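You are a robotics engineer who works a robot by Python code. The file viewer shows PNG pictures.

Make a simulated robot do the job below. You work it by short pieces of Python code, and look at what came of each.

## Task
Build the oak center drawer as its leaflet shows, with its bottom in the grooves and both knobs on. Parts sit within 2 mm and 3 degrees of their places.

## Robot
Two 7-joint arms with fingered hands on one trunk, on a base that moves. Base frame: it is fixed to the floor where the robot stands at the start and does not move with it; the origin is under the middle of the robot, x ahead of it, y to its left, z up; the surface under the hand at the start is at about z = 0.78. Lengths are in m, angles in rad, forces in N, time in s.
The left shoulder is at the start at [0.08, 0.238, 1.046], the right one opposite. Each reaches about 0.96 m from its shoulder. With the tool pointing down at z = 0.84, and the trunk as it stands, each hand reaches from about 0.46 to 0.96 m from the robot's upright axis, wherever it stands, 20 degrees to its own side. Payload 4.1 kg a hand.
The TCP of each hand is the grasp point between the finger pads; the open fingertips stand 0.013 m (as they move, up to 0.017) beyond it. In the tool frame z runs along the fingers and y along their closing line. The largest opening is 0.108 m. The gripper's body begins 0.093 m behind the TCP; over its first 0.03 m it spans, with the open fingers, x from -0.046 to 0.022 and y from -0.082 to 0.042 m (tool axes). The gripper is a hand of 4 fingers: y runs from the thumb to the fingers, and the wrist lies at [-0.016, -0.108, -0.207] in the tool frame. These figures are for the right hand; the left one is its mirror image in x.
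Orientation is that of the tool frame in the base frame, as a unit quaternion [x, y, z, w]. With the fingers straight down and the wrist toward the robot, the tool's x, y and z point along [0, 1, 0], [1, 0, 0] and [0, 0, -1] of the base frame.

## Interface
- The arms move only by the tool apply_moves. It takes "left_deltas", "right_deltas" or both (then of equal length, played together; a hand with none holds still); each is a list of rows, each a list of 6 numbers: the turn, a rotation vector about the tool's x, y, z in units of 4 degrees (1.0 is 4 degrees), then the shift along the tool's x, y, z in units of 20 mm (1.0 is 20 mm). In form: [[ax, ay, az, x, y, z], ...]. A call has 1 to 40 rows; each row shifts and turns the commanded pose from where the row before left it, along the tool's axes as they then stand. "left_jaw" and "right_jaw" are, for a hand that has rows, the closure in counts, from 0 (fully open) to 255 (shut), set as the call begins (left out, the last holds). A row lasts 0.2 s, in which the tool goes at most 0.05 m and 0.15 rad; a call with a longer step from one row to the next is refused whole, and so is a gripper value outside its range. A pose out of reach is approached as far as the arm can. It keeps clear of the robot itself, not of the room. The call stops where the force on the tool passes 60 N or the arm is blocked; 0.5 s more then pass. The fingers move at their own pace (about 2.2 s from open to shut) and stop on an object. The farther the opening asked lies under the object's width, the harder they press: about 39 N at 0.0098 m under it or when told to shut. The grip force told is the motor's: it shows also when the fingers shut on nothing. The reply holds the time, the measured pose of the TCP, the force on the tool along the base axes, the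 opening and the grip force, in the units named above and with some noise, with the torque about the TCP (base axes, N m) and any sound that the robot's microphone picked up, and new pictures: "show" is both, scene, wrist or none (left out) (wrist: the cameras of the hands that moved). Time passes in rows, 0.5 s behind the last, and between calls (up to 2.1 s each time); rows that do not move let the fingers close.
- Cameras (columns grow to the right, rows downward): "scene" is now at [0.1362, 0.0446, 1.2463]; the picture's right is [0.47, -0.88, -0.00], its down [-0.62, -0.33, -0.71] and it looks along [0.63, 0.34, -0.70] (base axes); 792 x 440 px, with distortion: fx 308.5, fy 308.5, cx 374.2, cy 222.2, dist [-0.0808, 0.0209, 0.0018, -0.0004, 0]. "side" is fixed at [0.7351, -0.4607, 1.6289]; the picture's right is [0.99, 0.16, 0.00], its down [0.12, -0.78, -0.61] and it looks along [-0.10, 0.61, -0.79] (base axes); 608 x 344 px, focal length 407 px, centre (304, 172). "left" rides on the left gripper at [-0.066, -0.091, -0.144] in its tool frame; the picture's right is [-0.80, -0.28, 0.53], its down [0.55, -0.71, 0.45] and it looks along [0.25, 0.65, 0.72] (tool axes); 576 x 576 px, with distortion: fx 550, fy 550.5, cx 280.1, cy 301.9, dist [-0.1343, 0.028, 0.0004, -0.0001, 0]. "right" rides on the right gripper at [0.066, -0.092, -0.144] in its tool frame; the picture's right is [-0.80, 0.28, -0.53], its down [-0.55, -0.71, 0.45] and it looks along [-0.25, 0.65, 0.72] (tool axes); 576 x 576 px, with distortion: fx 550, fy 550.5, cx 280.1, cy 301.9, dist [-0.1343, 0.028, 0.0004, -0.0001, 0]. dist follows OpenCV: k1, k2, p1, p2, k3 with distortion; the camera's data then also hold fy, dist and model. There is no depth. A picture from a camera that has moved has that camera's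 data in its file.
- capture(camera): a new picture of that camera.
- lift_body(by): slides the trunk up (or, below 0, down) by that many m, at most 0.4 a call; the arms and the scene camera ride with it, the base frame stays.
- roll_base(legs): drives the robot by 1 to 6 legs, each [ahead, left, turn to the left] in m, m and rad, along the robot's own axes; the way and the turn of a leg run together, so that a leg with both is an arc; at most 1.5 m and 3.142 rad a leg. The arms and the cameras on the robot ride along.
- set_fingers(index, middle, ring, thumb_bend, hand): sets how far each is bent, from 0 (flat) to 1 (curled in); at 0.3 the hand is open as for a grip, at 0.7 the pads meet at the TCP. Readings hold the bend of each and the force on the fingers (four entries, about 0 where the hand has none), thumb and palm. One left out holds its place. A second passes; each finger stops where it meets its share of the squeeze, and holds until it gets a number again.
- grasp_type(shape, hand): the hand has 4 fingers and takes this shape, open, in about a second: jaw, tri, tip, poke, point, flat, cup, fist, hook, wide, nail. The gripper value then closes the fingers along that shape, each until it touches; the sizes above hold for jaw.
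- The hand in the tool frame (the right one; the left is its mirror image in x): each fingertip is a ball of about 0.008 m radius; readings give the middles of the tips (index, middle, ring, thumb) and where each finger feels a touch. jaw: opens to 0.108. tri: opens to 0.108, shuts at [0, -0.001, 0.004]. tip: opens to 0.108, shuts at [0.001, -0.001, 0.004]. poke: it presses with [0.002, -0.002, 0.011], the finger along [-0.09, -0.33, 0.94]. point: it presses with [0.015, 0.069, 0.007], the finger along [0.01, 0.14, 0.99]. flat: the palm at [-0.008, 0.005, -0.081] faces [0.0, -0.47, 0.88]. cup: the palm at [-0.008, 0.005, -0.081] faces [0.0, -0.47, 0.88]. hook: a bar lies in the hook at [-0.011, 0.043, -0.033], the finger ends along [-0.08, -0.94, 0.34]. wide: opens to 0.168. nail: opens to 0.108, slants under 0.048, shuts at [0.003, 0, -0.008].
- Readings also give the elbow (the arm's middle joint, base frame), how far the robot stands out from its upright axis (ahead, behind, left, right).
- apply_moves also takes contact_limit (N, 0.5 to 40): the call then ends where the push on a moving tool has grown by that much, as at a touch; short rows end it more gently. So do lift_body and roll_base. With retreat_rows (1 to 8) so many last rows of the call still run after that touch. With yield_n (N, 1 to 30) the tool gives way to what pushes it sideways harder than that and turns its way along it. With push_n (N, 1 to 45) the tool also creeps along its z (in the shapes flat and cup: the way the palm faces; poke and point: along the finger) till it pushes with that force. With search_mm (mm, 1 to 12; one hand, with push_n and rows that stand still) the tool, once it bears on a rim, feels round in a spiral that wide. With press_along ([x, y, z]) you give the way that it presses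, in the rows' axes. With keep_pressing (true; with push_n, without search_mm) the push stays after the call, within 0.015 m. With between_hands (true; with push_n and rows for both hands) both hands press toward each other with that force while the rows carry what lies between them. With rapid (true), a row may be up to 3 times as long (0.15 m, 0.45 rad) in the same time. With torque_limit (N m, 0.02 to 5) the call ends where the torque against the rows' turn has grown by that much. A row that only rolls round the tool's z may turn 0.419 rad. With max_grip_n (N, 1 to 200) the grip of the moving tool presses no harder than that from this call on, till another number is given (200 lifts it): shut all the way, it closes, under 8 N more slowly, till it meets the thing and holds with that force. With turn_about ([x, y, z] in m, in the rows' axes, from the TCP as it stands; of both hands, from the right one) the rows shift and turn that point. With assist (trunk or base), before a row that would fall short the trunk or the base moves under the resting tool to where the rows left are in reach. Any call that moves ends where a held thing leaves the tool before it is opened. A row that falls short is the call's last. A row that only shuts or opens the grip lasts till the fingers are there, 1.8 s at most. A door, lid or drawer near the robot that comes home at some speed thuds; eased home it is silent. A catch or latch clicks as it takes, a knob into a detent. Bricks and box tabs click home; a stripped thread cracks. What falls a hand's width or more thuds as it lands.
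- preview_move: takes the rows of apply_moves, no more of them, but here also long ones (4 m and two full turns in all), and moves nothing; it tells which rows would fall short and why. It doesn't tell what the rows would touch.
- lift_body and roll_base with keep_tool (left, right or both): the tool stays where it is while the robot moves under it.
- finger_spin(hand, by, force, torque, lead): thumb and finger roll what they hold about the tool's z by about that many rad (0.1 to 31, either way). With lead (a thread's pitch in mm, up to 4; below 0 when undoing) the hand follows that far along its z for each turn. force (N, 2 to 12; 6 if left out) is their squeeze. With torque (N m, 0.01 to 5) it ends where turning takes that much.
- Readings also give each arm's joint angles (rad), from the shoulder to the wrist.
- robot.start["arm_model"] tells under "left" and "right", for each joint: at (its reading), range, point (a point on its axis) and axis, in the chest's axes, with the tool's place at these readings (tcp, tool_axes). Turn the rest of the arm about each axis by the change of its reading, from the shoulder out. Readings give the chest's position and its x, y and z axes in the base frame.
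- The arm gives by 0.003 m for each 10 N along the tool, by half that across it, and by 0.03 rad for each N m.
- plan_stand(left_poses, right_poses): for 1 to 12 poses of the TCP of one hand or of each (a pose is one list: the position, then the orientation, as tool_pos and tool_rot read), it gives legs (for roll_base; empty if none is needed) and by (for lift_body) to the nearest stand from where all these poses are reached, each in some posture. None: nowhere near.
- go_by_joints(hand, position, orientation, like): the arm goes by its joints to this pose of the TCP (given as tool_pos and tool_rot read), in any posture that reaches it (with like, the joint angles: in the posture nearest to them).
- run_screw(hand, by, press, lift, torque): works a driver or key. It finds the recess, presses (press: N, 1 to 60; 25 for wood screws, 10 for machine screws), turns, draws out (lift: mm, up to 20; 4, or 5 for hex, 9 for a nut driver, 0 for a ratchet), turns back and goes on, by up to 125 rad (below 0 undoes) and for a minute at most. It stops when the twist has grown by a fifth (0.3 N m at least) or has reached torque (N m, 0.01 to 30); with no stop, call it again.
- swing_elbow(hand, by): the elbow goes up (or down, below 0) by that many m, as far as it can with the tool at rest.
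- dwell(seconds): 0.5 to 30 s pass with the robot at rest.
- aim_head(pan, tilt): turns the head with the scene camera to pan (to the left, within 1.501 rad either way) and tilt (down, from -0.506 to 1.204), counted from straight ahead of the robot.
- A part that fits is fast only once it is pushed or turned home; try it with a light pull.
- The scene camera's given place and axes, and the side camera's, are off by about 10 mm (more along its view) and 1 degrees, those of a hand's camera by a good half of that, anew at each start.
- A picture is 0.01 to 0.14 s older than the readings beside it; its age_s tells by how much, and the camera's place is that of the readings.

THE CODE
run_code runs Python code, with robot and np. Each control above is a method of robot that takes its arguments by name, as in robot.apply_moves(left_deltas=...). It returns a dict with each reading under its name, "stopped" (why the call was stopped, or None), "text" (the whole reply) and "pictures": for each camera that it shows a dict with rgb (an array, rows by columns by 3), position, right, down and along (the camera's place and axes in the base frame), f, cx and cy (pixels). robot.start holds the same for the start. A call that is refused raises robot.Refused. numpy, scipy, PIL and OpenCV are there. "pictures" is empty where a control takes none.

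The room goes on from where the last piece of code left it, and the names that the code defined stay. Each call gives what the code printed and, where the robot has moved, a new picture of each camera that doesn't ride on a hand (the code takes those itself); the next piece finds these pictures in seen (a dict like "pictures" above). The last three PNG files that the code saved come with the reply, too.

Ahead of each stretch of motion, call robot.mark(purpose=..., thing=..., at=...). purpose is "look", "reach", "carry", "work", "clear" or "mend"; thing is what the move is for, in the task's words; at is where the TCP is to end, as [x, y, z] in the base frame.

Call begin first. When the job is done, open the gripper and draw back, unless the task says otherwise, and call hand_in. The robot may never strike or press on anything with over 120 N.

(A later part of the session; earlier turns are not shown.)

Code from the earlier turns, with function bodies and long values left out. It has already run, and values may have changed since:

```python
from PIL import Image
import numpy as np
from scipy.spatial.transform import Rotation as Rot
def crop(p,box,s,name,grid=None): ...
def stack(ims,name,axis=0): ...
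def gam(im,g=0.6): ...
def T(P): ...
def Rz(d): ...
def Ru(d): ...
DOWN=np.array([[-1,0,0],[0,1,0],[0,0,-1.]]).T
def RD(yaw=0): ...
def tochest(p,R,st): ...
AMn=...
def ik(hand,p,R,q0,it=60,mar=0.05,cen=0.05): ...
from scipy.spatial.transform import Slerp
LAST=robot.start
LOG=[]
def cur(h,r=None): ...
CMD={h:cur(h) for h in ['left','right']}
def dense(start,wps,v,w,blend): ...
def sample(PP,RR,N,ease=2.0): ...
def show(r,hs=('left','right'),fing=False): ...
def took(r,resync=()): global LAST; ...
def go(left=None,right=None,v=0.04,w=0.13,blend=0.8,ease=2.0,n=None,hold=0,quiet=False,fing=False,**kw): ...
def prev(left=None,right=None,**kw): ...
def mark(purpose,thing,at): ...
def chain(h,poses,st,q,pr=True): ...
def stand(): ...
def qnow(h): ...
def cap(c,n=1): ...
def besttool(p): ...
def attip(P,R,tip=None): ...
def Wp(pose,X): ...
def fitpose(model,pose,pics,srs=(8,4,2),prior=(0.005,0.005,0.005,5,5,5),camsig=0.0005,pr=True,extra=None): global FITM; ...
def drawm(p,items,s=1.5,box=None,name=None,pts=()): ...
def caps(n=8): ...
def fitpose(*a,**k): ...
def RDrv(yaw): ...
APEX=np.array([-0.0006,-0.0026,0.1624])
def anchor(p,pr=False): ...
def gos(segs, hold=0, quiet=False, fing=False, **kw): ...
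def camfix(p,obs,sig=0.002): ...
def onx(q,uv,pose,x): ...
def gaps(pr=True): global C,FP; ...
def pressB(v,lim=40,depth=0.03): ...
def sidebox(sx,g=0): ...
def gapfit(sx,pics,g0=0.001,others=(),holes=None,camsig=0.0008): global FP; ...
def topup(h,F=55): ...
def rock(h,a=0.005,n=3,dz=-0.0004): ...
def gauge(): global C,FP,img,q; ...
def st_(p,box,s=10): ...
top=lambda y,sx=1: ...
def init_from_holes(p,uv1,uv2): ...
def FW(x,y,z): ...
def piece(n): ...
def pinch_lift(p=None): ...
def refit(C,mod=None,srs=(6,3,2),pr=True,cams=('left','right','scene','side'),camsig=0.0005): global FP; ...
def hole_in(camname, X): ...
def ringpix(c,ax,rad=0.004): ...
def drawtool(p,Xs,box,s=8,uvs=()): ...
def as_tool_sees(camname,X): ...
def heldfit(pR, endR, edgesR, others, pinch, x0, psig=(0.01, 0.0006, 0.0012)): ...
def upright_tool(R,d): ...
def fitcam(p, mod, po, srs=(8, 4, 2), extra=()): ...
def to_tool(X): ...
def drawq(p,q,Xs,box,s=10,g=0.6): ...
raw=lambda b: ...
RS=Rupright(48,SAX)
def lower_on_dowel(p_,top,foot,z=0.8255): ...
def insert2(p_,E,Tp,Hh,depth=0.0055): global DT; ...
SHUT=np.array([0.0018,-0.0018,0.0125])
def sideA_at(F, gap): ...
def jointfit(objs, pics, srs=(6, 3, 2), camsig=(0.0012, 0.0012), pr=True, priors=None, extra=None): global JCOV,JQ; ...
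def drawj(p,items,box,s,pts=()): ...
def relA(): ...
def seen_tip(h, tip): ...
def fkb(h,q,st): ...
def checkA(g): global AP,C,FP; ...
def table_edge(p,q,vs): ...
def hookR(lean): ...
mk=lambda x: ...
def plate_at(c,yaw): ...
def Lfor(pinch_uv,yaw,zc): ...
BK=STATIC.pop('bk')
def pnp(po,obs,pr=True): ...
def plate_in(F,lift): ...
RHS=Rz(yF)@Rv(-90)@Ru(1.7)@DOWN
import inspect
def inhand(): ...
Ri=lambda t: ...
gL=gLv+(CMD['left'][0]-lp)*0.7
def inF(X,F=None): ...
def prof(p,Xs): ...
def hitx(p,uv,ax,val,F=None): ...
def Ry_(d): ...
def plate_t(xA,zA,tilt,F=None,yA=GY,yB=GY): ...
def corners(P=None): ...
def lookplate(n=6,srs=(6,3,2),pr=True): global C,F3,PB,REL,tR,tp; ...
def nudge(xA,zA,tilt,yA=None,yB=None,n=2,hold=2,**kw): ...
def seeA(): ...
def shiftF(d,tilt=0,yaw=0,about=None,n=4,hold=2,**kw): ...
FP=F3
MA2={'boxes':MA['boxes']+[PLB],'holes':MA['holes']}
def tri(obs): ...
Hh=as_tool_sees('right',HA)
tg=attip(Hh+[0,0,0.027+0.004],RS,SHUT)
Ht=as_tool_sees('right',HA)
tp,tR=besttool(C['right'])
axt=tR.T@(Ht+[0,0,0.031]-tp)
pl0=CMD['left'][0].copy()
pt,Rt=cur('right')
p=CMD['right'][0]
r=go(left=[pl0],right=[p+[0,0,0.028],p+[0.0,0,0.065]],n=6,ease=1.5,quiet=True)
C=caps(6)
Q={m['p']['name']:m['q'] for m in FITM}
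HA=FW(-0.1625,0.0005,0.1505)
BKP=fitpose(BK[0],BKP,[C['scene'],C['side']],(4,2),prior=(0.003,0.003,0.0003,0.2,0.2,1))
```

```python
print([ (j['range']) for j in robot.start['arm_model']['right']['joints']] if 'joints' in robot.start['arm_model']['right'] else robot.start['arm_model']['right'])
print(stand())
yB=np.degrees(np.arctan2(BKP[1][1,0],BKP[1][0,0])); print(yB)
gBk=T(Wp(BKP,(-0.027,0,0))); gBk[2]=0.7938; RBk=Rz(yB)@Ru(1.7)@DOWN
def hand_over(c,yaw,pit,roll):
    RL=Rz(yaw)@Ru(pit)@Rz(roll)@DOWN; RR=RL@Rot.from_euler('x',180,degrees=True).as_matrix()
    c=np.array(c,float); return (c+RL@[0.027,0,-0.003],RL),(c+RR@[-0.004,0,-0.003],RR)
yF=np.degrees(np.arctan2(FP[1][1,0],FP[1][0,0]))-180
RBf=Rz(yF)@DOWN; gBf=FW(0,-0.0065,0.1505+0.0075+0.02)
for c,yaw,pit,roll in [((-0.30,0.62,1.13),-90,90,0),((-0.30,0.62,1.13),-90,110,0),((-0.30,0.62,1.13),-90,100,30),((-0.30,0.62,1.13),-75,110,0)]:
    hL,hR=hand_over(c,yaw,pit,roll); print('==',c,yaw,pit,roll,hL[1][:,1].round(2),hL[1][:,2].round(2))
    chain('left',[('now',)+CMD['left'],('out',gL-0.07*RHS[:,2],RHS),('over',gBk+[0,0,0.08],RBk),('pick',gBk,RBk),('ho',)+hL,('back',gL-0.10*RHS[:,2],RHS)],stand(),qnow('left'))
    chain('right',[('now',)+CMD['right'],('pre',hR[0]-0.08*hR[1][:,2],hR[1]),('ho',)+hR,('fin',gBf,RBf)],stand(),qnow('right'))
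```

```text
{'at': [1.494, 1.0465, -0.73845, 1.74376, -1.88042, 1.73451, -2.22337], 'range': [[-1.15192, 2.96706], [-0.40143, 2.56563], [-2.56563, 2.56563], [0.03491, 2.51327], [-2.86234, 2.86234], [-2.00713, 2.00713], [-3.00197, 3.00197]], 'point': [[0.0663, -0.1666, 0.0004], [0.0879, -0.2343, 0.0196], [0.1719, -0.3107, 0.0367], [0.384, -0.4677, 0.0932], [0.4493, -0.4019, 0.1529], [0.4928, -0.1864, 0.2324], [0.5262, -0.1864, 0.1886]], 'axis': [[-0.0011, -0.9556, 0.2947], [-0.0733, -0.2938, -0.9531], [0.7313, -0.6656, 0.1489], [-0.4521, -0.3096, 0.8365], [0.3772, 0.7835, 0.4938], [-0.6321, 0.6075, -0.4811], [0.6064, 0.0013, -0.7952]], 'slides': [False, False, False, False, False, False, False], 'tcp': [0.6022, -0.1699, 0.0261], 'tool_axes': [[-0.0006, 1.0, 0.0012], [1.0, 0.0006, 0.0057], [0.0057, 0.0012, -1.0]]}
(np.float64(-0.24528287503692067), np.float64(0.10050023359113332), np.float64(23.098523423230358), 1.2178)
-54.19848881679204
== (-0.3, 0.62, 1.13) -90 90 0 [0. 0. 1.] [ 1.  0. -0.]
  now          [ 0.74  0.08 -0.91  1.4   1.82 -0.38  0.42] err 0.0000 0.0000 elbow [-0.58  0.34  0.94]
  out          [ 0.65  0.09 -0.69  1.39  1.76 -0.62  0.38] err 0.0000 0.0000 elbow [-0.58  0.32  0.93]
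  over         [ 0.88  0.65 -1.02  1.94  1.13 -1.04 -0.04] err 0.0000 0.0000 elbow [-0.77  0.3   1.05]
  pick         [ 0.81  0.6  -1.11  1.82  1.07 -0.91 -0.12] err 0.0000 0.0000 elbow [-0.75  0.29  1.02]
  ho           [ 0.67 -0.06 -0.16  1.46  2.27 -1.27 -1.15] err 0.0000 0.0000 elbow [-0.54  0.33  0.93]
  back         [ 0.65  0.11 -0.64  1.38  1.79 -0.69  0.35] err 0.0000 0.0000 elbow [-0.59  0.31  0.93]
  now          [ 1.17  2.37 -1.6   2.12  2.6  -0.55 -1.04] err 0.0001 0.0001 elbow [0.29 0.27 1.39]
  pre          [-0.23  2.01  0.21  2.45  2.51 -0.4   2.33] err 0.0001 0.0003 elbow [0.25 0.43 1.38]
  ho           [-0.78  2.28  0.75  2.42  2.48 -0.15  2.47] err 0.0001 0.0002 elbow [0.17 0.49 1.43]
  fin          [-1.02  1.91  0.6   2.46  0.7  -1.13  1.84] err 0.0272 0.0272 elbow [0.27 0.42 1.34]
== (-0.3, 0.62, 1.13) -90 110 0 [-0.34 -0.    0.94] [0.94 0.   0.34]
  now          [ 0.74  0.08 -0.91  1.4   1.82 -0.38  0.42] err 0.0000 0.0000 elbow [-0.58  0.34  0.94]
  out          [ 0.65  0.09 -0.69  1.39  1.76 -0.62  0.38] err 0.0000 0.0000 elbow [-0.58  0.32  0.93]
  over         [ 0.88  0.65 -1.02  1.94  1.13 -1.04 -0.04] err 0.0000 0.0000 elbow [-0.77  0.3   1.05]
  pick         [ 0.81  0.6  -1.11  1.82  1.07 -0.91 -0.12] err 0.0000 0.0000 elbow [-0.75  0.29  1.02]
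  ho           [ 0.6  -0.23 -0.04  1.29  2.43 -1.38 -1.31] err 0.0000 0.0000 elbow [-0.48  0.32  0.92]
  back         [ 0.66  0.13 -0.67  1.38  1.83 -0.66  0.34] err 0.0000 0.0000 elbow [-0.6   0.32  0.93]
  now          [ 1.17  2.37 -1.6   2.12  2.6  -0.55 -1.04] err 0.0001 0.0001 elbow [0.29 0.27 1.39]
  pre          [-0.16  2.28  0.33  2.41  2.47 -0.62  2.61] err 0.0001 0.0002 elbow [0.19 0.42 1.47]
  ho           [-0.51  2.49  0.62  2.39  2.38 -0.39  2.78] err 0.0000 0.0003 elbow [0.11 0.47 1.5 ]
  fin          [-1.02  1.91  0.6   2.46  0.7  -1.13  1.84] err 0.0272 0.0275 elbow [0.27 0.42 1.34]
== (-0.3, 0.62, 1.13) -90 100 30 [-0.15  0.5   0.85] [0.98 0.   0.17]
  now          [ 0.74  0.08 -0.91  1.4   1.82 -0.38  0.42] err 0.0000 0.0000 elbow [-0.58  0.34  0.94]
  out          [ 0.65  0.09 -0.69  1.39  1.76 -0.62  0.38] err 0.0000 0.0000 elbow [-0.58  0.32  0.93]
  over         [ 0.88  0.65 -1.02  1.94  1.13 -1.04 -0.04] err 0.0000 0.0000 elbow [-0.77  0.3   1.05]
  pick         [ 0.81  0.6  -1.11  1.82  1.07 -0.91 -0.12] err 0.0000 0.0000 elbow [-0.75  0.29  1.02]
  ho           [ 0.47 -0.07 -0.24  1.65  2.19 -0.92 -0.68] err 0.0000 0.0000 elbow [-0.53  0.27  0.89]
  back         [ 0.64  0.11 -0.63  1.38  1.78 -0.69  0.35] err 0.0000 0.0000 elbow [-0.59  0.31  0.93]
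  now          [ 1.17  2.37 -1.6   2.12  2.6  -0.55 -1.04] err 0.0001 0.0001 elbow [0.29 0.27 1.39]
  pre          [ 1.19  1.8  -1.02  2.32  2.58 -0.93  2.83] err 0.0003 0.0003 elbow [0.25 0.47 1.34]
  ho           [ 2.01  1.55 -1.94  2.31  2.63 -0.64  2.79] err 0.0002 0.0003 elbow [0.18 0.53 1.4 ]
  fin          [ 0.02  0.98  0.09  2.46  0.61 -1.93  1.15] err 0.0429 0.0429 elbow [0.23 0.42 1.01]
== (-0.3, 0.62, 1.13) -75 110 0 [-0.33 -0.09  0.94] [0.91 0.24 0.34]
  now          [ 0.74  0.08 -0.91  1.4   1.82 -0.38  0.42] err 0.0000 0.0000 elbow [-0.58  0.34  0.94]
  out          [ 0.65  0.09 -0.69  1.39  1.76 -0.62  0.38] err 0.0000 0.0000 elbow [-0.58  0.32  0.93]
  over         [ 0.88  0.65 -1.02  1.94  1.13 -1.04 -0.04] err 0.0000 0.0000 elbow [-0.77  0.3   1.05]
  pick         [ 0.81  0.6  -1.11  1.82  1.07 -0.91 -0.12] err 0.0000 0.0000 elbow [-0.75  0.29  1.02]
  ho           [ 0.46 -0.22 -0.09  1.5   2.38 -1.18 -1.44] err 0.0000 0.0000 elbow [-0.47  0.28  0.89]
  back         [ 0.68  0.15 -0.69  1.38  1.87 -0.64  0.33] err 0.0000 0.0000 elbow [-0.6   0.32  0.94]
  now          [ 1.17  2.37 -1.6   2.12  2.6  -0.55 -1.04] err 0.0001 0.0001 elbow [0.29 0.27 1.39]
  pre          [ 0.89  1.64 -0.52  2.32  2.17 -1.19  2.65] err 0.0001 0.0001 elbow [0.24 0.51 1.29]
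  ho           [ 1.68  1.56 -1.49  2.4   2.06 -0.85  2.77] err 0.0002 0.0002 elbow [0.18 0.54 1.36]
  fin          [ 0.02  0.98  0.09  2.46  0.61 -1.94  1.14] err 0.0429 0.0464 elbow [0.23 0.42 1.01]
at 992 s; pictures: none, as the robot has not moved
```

```python
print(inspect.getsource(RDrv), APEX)
def chain2(h,poses,st,q):
    rg=AMn[h]['rg']; prevp=None; out=[]
    for nm,pos,R in poses:
        if prevp is not None: PP,RR,_=dense(prevp,[(pos,R)],0.04,0.13,0); Ps,Rs=sample(PP,RR,10,0)
        else: Ps,Rs=[pos],[R]
        emax=0; mm=9; q6=9
        for a,b in zip(Ps,Rs):
            p,Rc,Cb=tochest(a,b,st); q,e=ik(h,p,Rc,q,40 if prevp else 200); emax=max(emax,e); mm=min(mm,np.minimum(q-rg[:,0],rg[:,1]-q).min()); q6=min(q6,abs(q[5]))
        out.append('%s:%s%.2f/%.1f'%(nm,'ERR ' if emax>0.002 else '',mm,q[5])); prevp=(np.array(pos,float),R)
    print('   ',h,' '.join(out)); return q
scr=[FW(x,y,0.1655) for x in(0.1625,-0.1625) for y in(-0.0268,0.0273)]
for st in [(-0.08,0.05,0,1.22),(-0.08,0.05,0,1.30),(-0.10,0.02,0,1.26),(-0.05,0.05,0,1.26)]:
  for dc,yaw,pit,roll in [((-0.10,0.62,1.15),-90,90,0),((-0.16,0.62,1.15),-70,90,0)]:
    c=np.array(dc)+[st[0],0,0]; hL,hR=hand_over(c,yaw,pit,roll); print('==',st,c,yaw,pit,roll)
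    chain2('left',[('over',gBk+[0,0,0.08],RBk),('pick',gBk,RBk),('ho',)+hL,('back',gL-0.10*RHS[:,2],RHS),('B',gL,RHS)],st,qnow('left'))
    q=chain2('right',[('now',CMD['right'][0]+[st[0]+0.245,st[1]-0.1,st[3]-1.218],CMD['right'][1]),('pre',hR[0]-0.08*hR[1][:,2],hR[1]),('ho',)+hR,('fin',gBf,RBf),('drv',(0.385,0.878,0.948),RD(0)),('drvup',(0.385,0.878,1.08),RD(0)),('scr',(0.41,0.6,0.985),RD(0))]+[('s%d'%i,s+[0,0,0.18],RD(0)) for i,s in enumerate(scr)],st,qnow('right'))
```

```text
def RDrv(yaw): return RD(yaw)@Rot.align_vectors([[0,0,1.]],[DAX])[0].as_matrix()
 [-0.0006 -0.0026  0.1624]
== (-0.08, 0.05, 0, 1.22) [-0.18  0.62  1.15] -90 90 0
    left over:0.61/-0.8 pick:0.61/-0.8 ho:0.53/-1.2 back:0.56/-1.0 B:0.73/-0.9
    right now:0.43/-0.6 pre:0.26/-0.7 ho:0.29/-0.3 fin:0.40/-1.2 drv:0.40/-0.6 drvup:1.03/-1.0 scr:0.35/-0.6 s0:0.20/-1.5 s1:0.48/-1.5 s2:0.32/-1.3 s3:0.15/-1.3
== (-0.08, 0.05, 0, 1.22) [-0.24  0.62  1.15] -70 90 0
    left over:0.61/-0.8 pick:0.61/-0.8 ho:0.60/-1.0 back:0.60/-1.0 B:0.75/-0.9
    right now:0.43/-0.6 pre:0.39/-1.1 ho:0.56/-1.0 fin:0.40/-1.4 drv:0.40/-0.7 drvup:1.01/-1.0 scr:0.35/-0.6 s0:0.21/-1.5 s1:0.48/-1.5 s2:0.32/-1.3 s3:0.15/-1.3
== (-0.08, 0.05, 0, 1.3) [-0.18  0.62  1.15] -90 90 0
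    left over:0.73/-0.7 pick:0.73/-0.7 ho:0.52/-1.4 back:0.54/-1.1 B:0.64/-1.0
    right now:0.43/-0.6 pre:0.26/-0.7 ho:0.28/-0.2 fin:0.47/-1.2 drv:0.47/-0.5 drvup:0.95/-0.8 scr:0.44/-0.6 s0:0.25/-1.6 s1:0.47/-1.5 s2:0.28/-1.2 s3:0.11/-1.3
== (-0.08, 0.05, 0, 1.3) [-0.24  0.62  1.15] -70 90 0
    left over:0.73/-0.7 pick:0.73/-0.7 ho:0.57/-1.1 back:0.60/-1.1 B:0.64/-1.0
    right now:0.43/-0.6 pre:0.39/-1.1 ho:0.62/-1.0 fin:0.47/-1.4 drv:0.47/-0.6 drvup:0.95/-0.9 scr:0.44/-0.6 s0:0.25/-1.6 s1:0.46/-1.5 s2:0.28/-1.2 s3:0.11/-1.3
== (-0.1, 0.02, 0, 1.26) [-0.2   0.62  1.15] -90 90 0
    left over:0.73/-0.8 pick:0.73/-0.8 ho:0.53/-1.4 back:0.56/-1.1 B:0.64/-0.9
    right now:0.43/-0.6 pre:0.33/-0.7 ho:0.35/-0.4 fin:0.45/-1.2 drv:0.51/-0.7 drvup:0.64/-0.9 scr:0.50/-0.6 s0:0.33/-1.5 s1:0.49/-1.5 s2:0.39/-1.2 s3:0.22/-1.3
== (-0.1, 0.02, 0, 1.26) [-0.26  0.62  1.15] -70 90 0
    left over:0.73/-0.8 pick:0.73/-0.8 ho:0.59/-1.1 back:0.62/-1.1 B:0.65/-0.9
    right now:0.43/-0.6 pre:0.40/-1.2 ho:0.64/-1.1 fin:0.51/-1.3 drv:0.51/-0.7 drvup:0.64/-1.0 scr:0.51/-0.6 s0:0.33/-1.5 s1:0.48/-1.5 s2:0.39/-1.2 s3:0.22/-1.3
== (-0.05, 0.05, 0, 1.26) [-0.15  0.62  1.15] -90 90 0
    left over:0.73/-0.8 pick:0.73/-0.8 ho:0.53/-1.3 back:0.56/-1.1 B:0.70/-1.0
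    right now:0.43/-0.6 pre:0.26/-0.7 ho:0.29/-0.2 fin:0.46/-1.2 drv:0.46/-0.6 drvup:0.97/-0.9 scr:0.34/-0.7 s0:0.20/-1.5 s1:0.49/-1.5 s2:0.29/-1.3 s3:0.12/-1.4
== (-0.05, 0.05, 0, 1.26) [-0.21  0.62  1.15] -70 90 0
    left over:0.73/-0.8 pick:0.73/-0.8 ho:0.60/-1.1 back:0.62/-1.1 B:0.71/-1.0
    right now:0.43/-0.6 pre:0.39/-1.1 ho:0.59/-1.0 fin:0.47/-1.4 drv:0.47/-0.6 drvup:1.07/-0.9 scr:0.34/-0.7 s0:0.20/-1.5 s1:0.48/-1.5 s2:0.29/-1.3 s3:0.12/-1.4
at 992 s; pictures: none, as the robot has not moved
```

```python
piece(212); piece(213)
for i in range(206,211): r=LOG[i]; print(r['t'],cur('right',r)[0],r['right_ft_force'],r.get('right_touch'))
p,R=CMD['left']
wl=[p-0.05*R[:,2],(np.array([-0.33,0.69,0.94]),Slerp([0,1],Rot.from_matrix([R,RBk]))(0.45).as_matrix()),(gBk+[0.005,0.003,0.075],RBk),gBk+[0,0,0.03]]
prev(left=wl+[gBk]); print(gBk)
```

```text
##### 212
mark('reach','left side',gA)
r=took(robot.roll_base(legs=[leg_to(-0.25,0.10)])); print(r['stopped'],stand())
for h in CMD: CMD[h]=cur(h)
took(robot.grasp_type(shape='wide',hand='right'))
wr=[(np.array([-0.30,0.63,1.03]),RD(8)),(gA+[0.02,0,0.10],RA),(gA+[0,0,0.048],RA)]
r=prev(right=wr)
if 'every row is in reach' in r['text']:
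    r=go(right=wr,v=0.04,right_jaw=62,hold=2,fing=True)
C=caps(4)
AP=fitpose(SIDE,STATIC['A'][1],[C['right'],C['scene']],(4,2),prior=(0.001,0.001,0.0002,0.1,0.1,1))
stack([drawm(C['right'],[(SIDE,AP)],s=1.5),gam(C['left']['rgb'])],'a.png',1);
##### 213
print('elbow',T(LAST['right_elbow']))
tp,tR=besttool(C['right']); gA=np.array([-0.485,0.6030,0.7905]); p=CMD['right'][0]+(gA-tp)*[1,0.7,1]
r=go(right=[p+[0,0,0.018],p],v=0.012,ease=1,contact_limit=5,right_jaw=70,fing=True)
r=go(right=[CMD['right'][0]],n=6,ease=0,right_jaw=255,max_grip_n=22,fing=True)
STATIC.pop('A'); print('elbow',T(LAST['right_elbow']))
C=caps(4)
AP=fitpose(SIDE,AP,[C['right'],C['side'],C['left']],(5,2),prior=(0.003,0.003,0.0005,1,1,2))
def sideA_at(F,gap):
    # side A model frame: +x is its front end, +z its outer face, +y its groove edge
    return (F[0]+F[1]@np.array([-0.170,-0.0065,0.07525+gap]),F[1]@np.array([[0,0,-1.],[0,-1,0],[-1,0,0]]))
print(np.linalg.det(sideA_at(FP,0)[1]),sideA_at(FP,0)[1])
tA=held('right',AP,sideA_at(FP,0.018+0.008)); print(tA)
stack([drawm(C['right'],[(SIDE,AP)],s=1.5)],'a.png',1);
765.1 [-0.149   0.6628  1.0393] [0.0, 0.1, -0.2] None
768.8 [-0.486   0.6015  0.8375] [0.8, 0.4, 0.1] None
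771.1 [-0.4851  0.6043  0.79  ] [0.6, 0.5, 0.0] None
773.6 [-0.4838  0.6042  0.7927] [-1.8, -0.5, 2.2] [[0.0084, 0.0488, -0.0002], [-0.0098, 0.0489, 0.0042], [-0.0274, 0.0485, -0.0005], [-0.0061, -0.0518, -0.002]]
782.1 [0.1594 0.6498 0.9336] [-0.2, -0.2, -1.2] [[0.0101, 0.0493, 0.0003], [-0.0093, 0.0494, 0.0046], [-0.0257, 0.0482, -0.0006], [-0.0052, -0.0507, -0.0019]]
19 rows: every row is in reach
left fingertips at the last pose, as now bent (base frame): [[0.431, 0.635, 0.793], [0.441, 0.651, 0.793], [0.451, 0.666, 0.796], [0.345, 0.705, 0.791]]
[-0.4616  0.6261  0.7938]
at 994 s; pictures: scene, side
```

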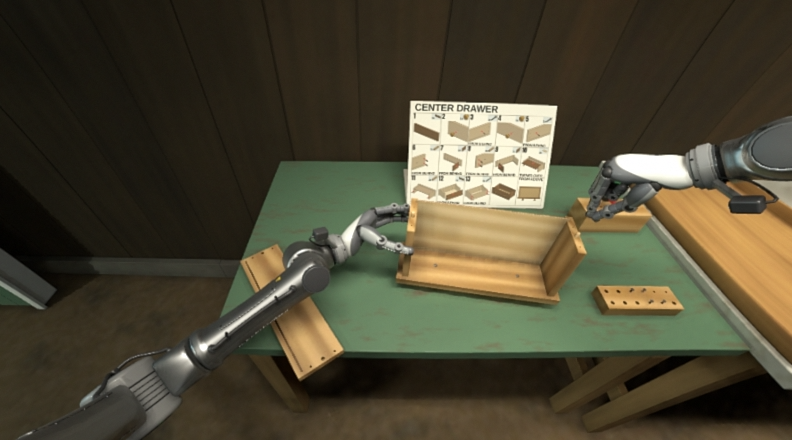

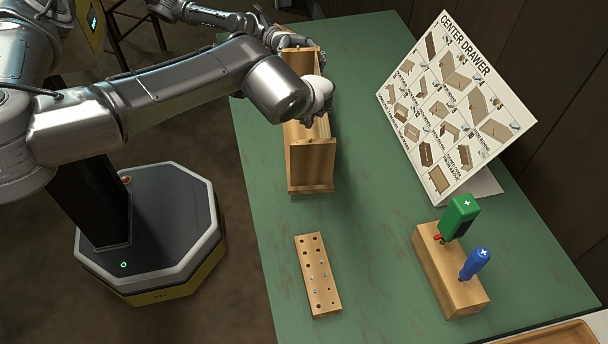

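```python
p,R=CMD['left']
mark('reach','back',gBk)
r=gos([dict(left=[p],n=2,ease=0),dict(left=wl,v=0.035,w=0.12)],left_jaw=62,hold=2,fing=True); print(r['left_joint angles'])
took(robot.grasp_type(shape='wide',hand='right'))
C=caps(4); refit(C,MA2,cams=('right','scene','side'))
BKP=fitpose(BK[0],BKP,[C['left'],C['scene']],(8,4,2),prior=(0.003,0.003,0.0003,0.2,0.2,1)); print(BKP)
lp,lR=besttool(C['left']); print(lR.T@(as_tool_sees('left',T(Wp(BKP,(-0.027,0,0))))-lp),np.degrees(np.arctan2(BKP[1][1,0],BKP[1][0,0])),np.degrees(np.arctan2(-lR[1,0],-lR[0,0])))
Image.fromarray(drawm(C['left'],[(BK[0],BKP)],s=1.7)).save('a.png')
```

```text
left p [-0.4624  0.6234  0.8255] d(mm) [-0.8 -2.7  1.7] dR [-0.6  0.   0.2] F [ 0.6 -0.4 -0.2] M [ 0.01  0.02 -0.01] w 0.1285 g 0.1
   ff [0.0, 0.0, 0.1, 0.0, 0.0, 0.0] tips [[-0.0088, 0.0712, -0.0017], [0.0095, 0.0724, -0.0018], [0.0271, 0.0725, -0.0049], [0.0088, -0.0714, -0.0037]] bend [0.26, 0.25, 0.25, 0.02]
  | left_mean force: [0.2, 0.35, -0.03] | right_mean force: [-0.08, -0.02, -0.04] | left joints allow a turn about the tool's z of: [3.665, -1.571] | stops so far: 4, the hardest at 68 N
[0.522, 1.15, -0.965, 2.189, 0.92, -0.768, 0.206]
FP [-0.0086  0.6724  0.8237] yaw 171.08 roll 0.75 pitch 0.07 [('right', 201, 0), ('scene', 88, 0), ('side', 39, 1)]
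fit [-0.4458  0.6044  0.7953] rot [  0.01   0.09 -54.27] sd [0.26 0.36 0.38] [0.13 0.13 0.08]
    left 66 edge mad 0.13 holes [[-0.1, 2.1]] cam [-0.2 -0.2 -0.3]
    scene 38 edge mad 0.07 holes [[-0.1, 0.1], [0.1, 0.1], [0.1, -0.5]] cam [0.1 0.1 0. ]
(array([-0.4458,  0.6044,  0.7953]), array([[ 0.5839,  0.8118,  0.0013],
       [-0.8118,  0.5839, -0.0009],
       [-0.0015, -0.0005,  1.    ]]))
[0.002  0.0011 0.0311] -54.272106773297196 -54.03042064461247
at 1003 s; pictures: scene, side, a.png
```

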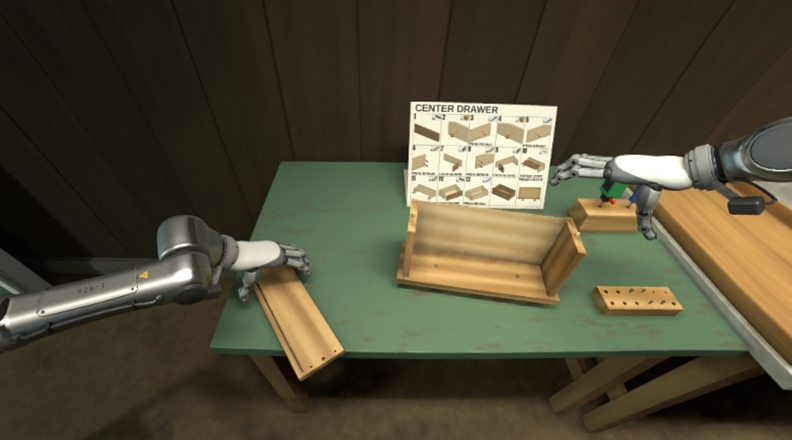

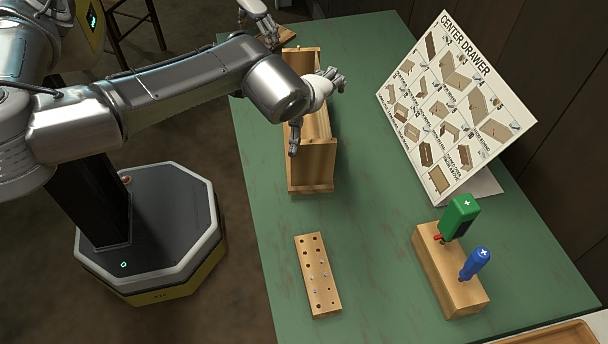

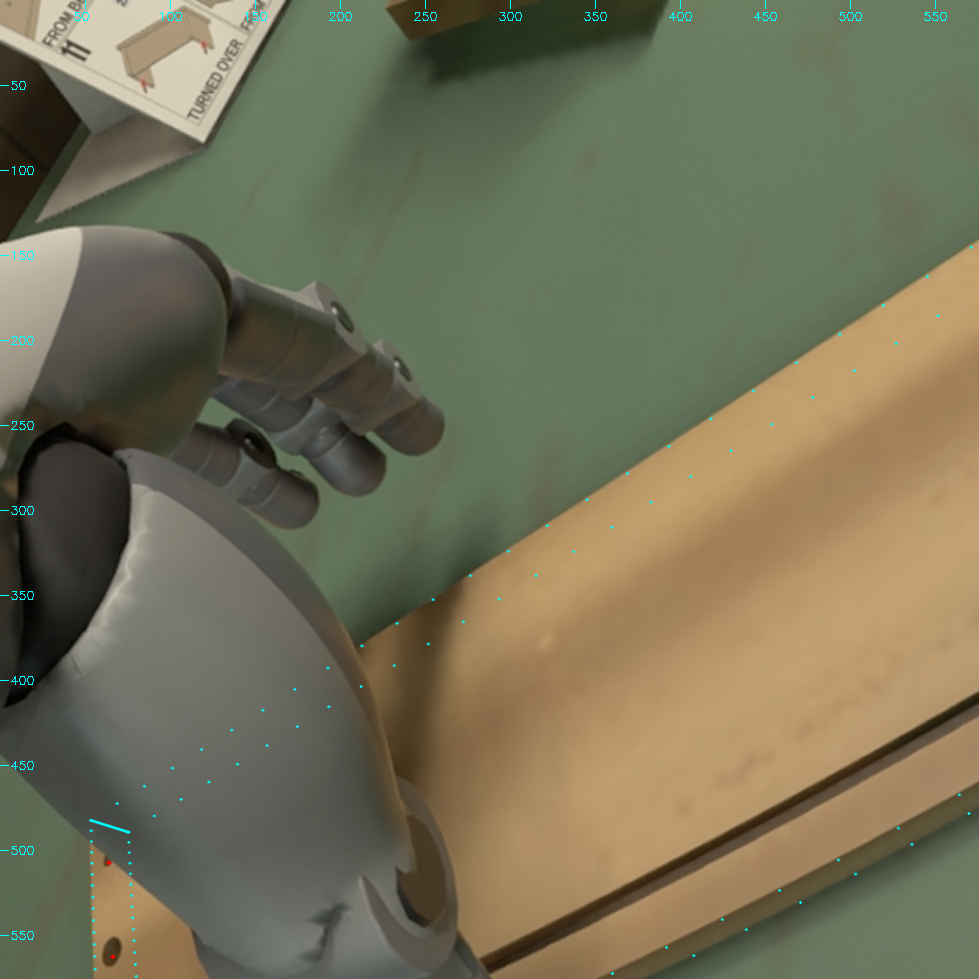

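```python
g=as_tool_sees('left',T(Wp(BKP,(-0.027,0,0)))); g[2]=0.7910
p=CMD['left'][0]+(g-lp)*[0.8,0.7,1]
r=go(left=[p+[0,0,0.016],p],v=0.012,ease=1,contact_limit=5,left_jaw=70,fing=True)
r=go(left=[CMD['left'][0]],n=6,ease=0,left_jaw=255,max_grip_n=39,fing=True)
C=caps(3); BKP=fitpose(BK[0],BKP,[C['left'],C['scene']],(6,3,2),prior=(0.003,0.003,0.0005,0.5,0.5,2))
lp,lR=besttool(C['left']); RELB=(lR.T@(BKP[0]-lp),lR.T@BKP[1]); print(RELB)
hL,hR=hand_over((-0.435,0.69,1.15),-70,90,0); print(hL,hR)
p,R=CMD['left']; Sl=Slerp([0,1],Rot.from_matrix([R,hL[1]]))
wl=[p+[0,0,0.025],(p+[0.003,0.012,0.11],Sl(0.42).as_matrix()),(p+[0.01,0.04,0.22],Sl(0.9).as_matrix()),hL]
pr_,Rr=CMD['right']; Sr=Slerp([0,1],Rot.from_matrix([Rr,hR[1]]))
wr=[(pr_+[-0.02,0.01,0.06],Sr(0.2).as_matrix()),(np.array([-0.10,0.73,1.16]),Sr(0.75).as_matrix()),(hR[0]-0.14*hR[1][:,2],hR[1]),hR[0]-0.07*hR[1][:,2]]
prev(left=wl,right=wr,v=0.035,w=0.12); prev(right=wr+[hR[0]],v=0.035,w=0.12)
```

```text
STOPPED: stopped in row 3 (left hand): the force on the tool changed by as much as was asked; the commanded pose now lies on the row's line, as far along as the tool got
left p [-0.4619  0.6242  0.8086] d(mm) [-0.6 -3.7 19.9] dR [-0.6  0.   0.2] F [-0.3  0.3 -0.1] M [0.02 0.05 0.  ] w 0.1201 g 0.1
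   ff [0.1, 0.0, 0.1, 0.0, 0.0, 0.0] tips [[-0.0092, 0.0679, -0.0003], [0.0087, 0.0694, 0.0006], [0.0282, 0.0683, -0.0034], [0.0076, -0.0686, -0.001]] bend [0.27, 0.27, 0.26, 0.15]
  | left joints allow a turn about the tool's z of: [3.665, -1.745] | stops so far: 4, the hardest at 68 N | stopped in row 3 (left hand): the force on the tool changed by as much as was asked; the commanded pose now lies on the row's line, as far along as the tool got
left p [-0.4624  0.6241  0.8089] d(mm) [-0.6 -0.1  0.3] dR [-0.  0. -0.] F [ 0.9  0.9 -0.3] M [0.03 0.02 0.04] w 0.0426 g 0.1
   ff [0.0, 0.0, 0.0, 0.0, 0.0, 0.1] tips [[-0.0082, 0.004, 0.0058], [0.0103, 0.0026, 0.0042], [0.0277, 0.0042, 0.0008], [0.0057, -0.0523, 0.0031]] bend [0.7, 0.71, 0.71, 0.4]
  | left_mean force: [0.04, 0.01, -0.04] | right_mean force: [-0.02, 0.04, 0.02] | left joints allow a turn about the tool's z of: [3.665, -1.745] | stops so far: 4, the hardest at 68 N
fit [-0.4452  0.6041  0.796 ] rot [ -0.12   0.13 -54.43] sd [0.28 0.42 0.46] [0.16 0.18 0.08]
    left 64 edge mad 0.24 holes [[-0.3, 0.6], [-0.0, 0.2]] cam [-0.3 -0.  -0.1]
    scene 34 edge mad 0.09 holes [[-0.1, 0.2], [0.2, 0.3], [0.0, -0.3]] cam [ 0.1  0.  -0. ]
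(array([-0.0273,  0.001 ,  0.0129]), array([[-0.9999, -0.009 , -0.0047],
       [-0.0091,  0.9996,  0.0264],
       [ 0.0045,  0.0264, -0.9996]]))
(array([-0.4471,  0.7143,  1.15  ]), array([[-0.342 ,  0.    ,  0.9397],
       [ 0.9397,  0.    ,  0.342 ],
       [ 0.    ,  1.    , -0.    ]])) (array([-0.4308,  0.6873,  1.15  ]), array([[-0.342 , -0.    , -0.9397],
       [ 0.9397, -0.    , -0.342 ],
       [ 0.    , -1.    ,  0.    ]]))
26 rows: every row is in reach
left fingertips at the last pose, as now bent (base frame): [[0.475, 0.683, 1.154], [0.488, 0.697, 1.153], [0.498, 0.712, 1.154], [0.481, 0.691, 1.129]]
right fingertips at the last pose, as now bent (base frame): [[0.528, 0.609, 1.056], [0.514, 0.596, 1.055], [0.503, 0.58, 1.055], [0.51, 0.6, 1.236]]
28 rows: every row is in reach
right fingertips at the last pose, as now bent (base frame): [[0.479, 0.66, 1.056], [0.465, 0.647, 1.055], [0.455, 0.631, 1.055], [0.461, 0.651, 1.236]]
at 1012 s; pictures: scene, side
```

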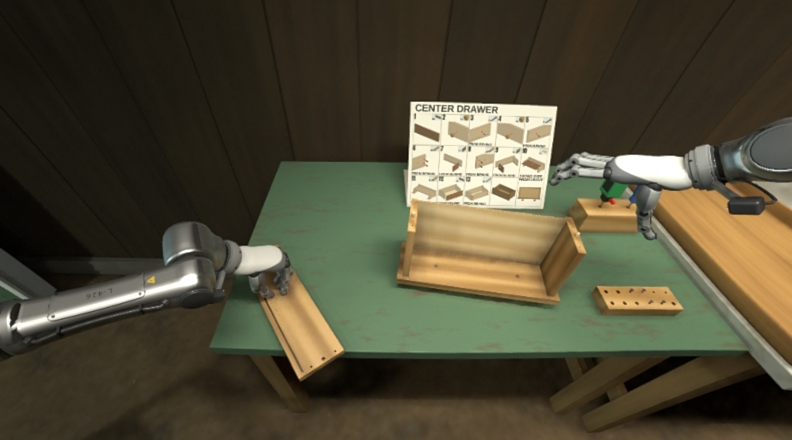

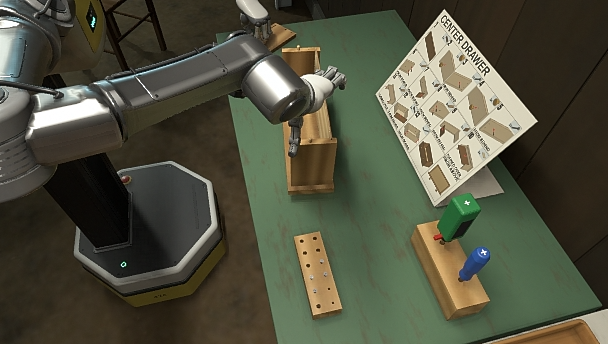

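```python
for r in LOG[-2:]: print(r['text'][:900]); print('--')
print('elbow',T(LAST['left_elbow']))
C=caps(3)
stack([drawm(C['left'],[(BK[0],BKP)],s=1.4),gam(crop(C['scene'],(140,200,360,390),4.2,None,20),0.7)],'a.png',1);
```

```text
t: 1004.1
left_tool_pos: [0.3899, 0.6715, 0.8086]
left_tool_rot: [0.869, 0.495, 0.002, 0.012]
left_ft_force: [0.2, 0.4, -0.1]
left_ft_torque: [0.05, 0.0, 0.0]
left_grip_width: 0.1201
left_grasp_force: 0.1
left_shape: wide
left_bend: [0.27, 0.27, 0.26, 0.15]
left_finger forces: [0.1, 0.0, 0.1, 0.0, 0.0, 0.0]
left_fingertips: [[-0.0092, 0.0679, -0.0003], [0.0087, 0.0694, 0.0006], [0.0282, 0.0683, -0.0034], [0.0076, -0.0686, -0.001]]
left_joint angles: [0.506, 1.122, -0.977, 2.152, 0.899, -0.75, 0.188]
left_elbow: [-0.0132, 0.8754, 1.073]
right_tool_pos: [0.6548, 0.1142, 1.0381]
right_tool_rot: [0.162, 0.984, 0.071, 0.015]
right_ft_force: [-0.1, 0.7, -0.6]
right_ft_torque: [-0.01, -0.03, -0.02]
right_grip_width: 0.1683
right_grasp_force: 0.1
right_shape: wide
right_bend: [0.12, 0.14, 0.1, 0.0]
right_finger forces: [0.0, 0.1, 0.0, 0.1, 0.1, 0.1]
right_fingertips: [[0.0095, 0.0906, -0.0197], 
--
t: 1010.6
left_tool_pos: [0.3896, 0.672, 0.8089]
left_tool_rot: [0.869, 0.495, 0.002, 0.012]
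left_ft_force: [1.2, -0.5, -0.3]
left_mean force: [0.04, 0.01, -0.04]
left_ft_torque: [0.03, -0.02, 0.04]
left_grip_width: 0.0426
left_grasp_force: 0.1
left_shape: wide
left_bend: [0.7, 0.71, 0.71, 0.4]
left_finger forces: [0.0, 0.0, 0.0, 0.0, 0.0, 0.1]
left_fingertips: [[-0.0082, 0.004, 0.0058], [0.0103, 0.0026, 0.0042], [0.0277, 0.0042, 0.0008], [0.0057, -0.0523, 0.0031]]
left_joint angles: [0.506, 1.124, -0.977, 2.154, 0.901, -0.75, 0.188]
left_elbow: [-0.0154, 0.8734, 1.0745]
right_tool_pos: [0.6549, 0.1142, 1.0381]
right_tool_rot: [0.162, 0.984, 0.071, 0.015]
right_ft_force: [-0.4, 0.5, -0.9]
right_mean force: [-0.02, 0.04, 0.02]
right_ft_torque: [0.0, 0.02, -0.04]
right_grip_width: 0.1683
right_grasp_force: 0.0
right_shape: wide
right_bend: [0.12, 0.14, 0.1, 0.0]
right_finger forces: [0.0, 
--
elbow [-0.8079  0.3322  1.0745]
at 1012 s; pictures: a.png
```

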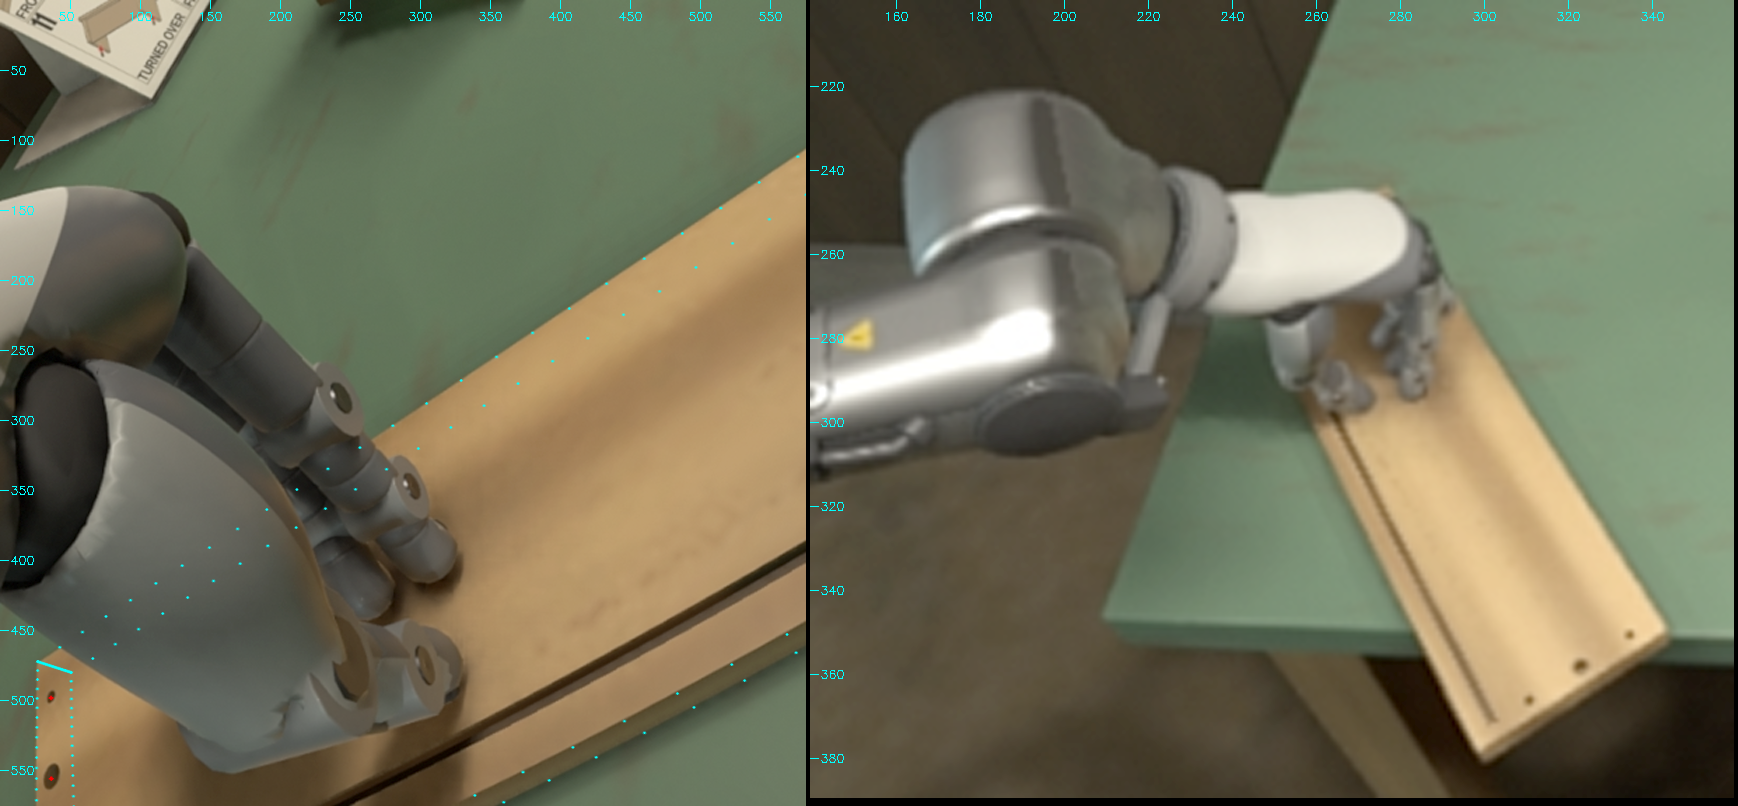

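```python
p0=CMD['left'][0]
mark('mend','back',g)
r=go(left=[p0+[0,0,0.008]],n=2,ease=0,hold=9,left_jaw=70,quiet=True); print(r['left_fingertips'],r['left_bend'])
c=cap('left',2); anchor(c); lp,lR=besttool(c); BKP=fitpose(BK[0],BKP,[c,C['scene']],(4,2),prior=(0.003,0.003,0.0005,0.5,0.5,2),pr=False)
g=as_tool_sees('left',T(Wp(BKP,(-0.027,0,0)))); g[2]=0.7910; print(g,lp)
if r['left_grip_width']>0.117:
    p=CMD['left'][0]+(g-lp)*[0.9,0.9,1]
    r=go(left=[p+[0,0,0.016],p],v=0.008,ease=1,contact_limit=6,fing=True)
```

```text
[[-0.0091, 0.0681, -0.0002], [0.0103, 0.068, 0.0002], [0.0279, 0.0696, -0.0041], [0.0078, -0.0681, -0.0015]] [0.28, 0.27, 0.26, 0.15]
[-0.4613  0.6263  0.791 ] [-0.4613  0.6256  0.8164]
left p [-0.4614  0.6262  0.7901] d(mm) [ 0.5  1.4 -1.1] dR [-0. -0.  0.] F [ 0.1  0.6 -1.5] M [-0.01  0.    0.  ] w 0.1222 g 0.1
   ff [0.0, 0.0, 0.0, 0.1, 0.0, 0.1] tips [[-0.0091, 0.0681, -0.0002], [0.0103, 0.068, 0.0002], [0.0279, 0.0696, -0.0041], [0.0078, -0.0681, -0.0015]] bend [0.28, 0.27, 0.26, 0.15]
  | left joints allow a turn about the tool's z of: [4.189, -2.269] | stops so far: 4, the hardest at 68 N
at 1016 s; pictures: scene, side
```

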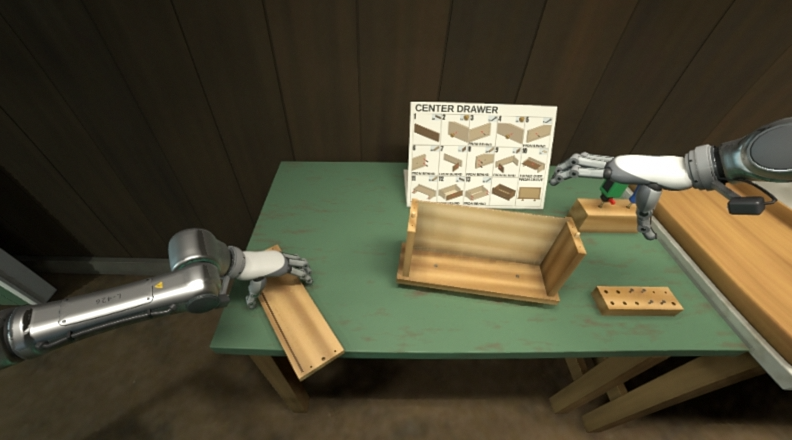

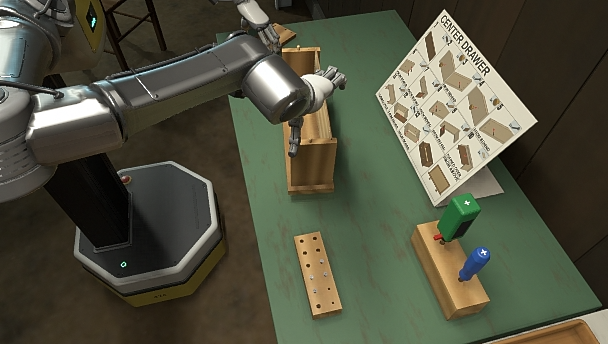

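```python
mark('reach','back',g)
r=go(left=[CMD['left'][0]+[0,0,0.0008]],n=3,ease=0,hold=4,left_jaw=255,max_grip_n=39,fing=True)
C=caps(3); BKP=fitpose(BK[0],BKP,[C['left'],C['scene']],(6,3,2),prior=(0.003,0.003,0.0005,0.5,0.5,2))
lp,lR=besttool(C['left']); RELB=(lR.T@(BKP[0]-lp),lR.T@BKP[1]); print(RELB)
p,R=CMD['left']; Sl=Slerp([0,1],Rot.from_matrix([R,hL[1]]))
wl=[p+[0,0,0.025],(p+[0.003,0.012,0.11],Sl(0.42).as_matrix()),(p+[0.01,0.04,0.22],Sl(0.9).as_matrix()),hL]
prev(left=wl,right=wr,v=0.035,w=0.12)
Image.fromarray(drawm(C['left'],[(BK[0],BKP)],s=1.5)).save('a.png')
```

```text
left p [-0.4629  0.6265  0.7928] d(mm) [-1.   1.7  0.8] dR [0.1 0.1 0. ] F [-1.4 -0.8  1.5] M [0.   0.09 0.04] w 0.0954 g 39.1
   ff [22.5, 12.6, 6.2, 0.0, 41.9, 0.0] tips [[-0.0093, 0.0531, 0.0037], [0.0086, 0.0548, 0.0043], [0.0281, 0.0543, 0.0], [0.0067, -0.0566, 0.0027]] bend [0.36, 0.36, 0.36, 0.37]
  | left_mean force: [-0.75, 0.33, 0.73] | left_touch: [[-0.0092, 0.0496, 0.0023], [0.0092, 0.0498, 0.0053], [0.0283, 0.0495, 0.0003], [0.0054, -0.0509, -0.0009]] | right_mean force: [0.2, 0.06, -0.18] | left joints allow a turn about the tool's z of: [4.189, -2.269] | stops so far: 4, the hardest at 68 N
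fit [-0.4467  0.6033  0.7962] rot [ -0.26   0.2  -54.05] sd [0.4  0.47 0.34] [0.17 0.19 0.12]
    left 50 edge mad 0.07 holes  cam [ 0.2  0.2 -0. ]
    scene 33 edge mad 0.10 holes [[-0.2, 0.2], [0.0, 0.2], [0.0, -0.4]] cam [-0.1 -0.  -0. ]
(array([-0.0283, -0.0006, -0.0035]), array([[-1.    , -0.0019, -0.0048],
       [-0.0021,  0.9996,  0.0279],
       [ 0.0048,  0.0279, -0.9996]]))
26 rows: every row is in reach
left fingertips at the last pose, as now bent (base frame): [[0.474, 0.683, 1.203], [0.487, 0.695, 1.204], [0.498, 0.711, 1.204], [0.486, 0.695, 1.094]]
right fingertips at the last pose, as now bent (base frame): [[0.528, 0.609, 1.056], [0.514, 0.596, 1.055], [0.503, 0.58, 1.055], [0.51, 0.6, 1.236]]
at 1019 s; pictures: scene, side, a.png
```

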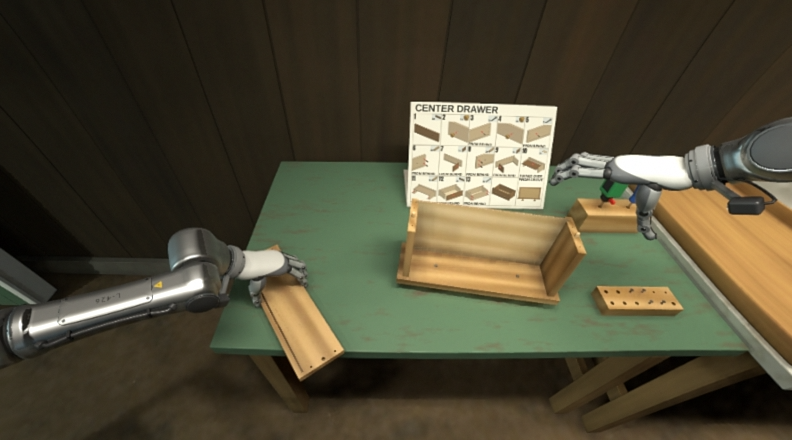

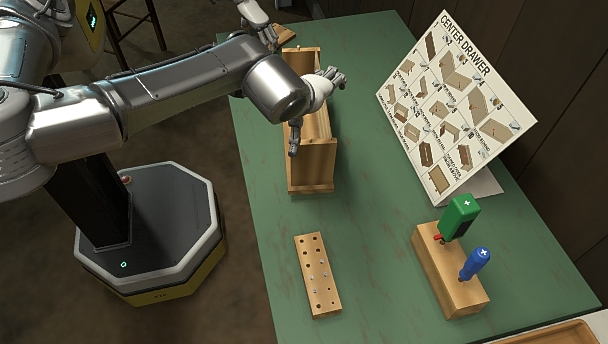

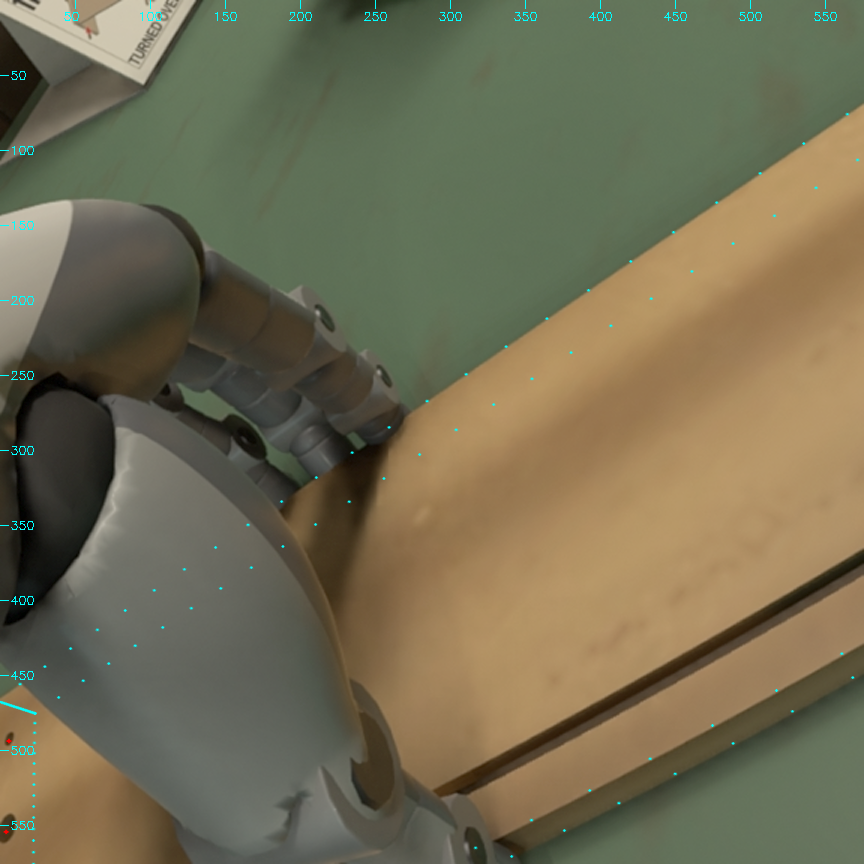

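```python
mark('carry','back',hL[0])
r=go(left=[p+[0,0,0.022]],v=0.008,ease=1,quiet=True); print(r['left_ft_force'],r['left_ft_torque'],r['left_finger forces'],r.get('left_touch'))
c=cap('left',1); anchor(c); lp,lR=besttool(c)
B1=fitpose(BK[0],(lp+lR@RELB[0],lR@RELB[1]),[c],(14,6,2),prior=(0.001,0.001,0.001,3,3,2),pr=False); ang=np.degrees(Rot.from_matrix(lR.T@B1[1]@RELB[1].T).as_rotvec()); print('turn in hand',ang)
if np.abs(ang).max()<4 and r['left_grip_width']>0.085:
    r=go(left=wl[1:],right=wr,v=0.035,w=0.12,right_jaw=70,hold=1,fing=True); print(r['left_joint angles'],r['right_joint angles'])
C=caps(4); lp,lR=besttool(C['left'])
BKP=fitpose(BK[0],(lp+lR@RELB[0],lR@RELB[1]),[C['left'],C['right'],C['scene']],(20,10,5,2),prior=(0.003,0.003,0.003,4,4,4)); 
print('in left',lR.T@(BKP[0]-lp),np.degrees(Rot.from_matrix(lR.T@BKP[1]@RELB[1].T).as_rotvec()))
stack([drawm(C['left'],[(BK[0],BKP)],s=1.5),drawm(C['right'],[(BK[0],BKP)],s=1.5)],'a.png',1);
```

```text
[-0.4, 1.1, -4.8] [0.08, -0.03, -0.01] [23.0, 11.7, 6.3, 0.0, 41.2, 0.1] [[-0.0096, 0.0489, 0.0019], [0.0086, 0.0493, 0.0037], [0.0271, 0.0487, -0.0002], [0.0057, -0.0509, -0.0013]]
turn in hand [0.1903 1.7291 0.2956]
Traceback (most recent call last):
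  File "code299", line 6, in <module>
    r=go(left=wl[1:],right=wr,v=0.035,w=0.12,right_jaw=70,hold=1,fing=True); print(r['left_joint angles'],r['right_joint angles'])
  File "code9", line 50, in go
    pl=plan(left,right,v,w,blend,ease,n); rows={h:torows(*pl[h])+[[0.]*6]*hold for h in pl}; N=len(next(iter(rows.values())))
  File "code9", line 33, in plan
    D={h:dense((start or CMD)[h],wp,v,w,blend) for h,wp in (('left',left),('right',right)) if wp is not None}
         ~~~~~^^^^^^^^^^^^^^^^^^^^^^^^^^^^^^^^
  File "code9", line 15, in dense
    for i in range(1,len(P)): s.append(s[-1]+max(np.linalg.norm(P[i]-P[i-1])/v,ang(Rs[i-1],Rs[i])/w,1e-4))
                                                                               ~~~^^^^^^^^^^^^^^^
TypeError: 'numpy.ndarray' object is not callable
at 1020 s; pictures: scene, side
```

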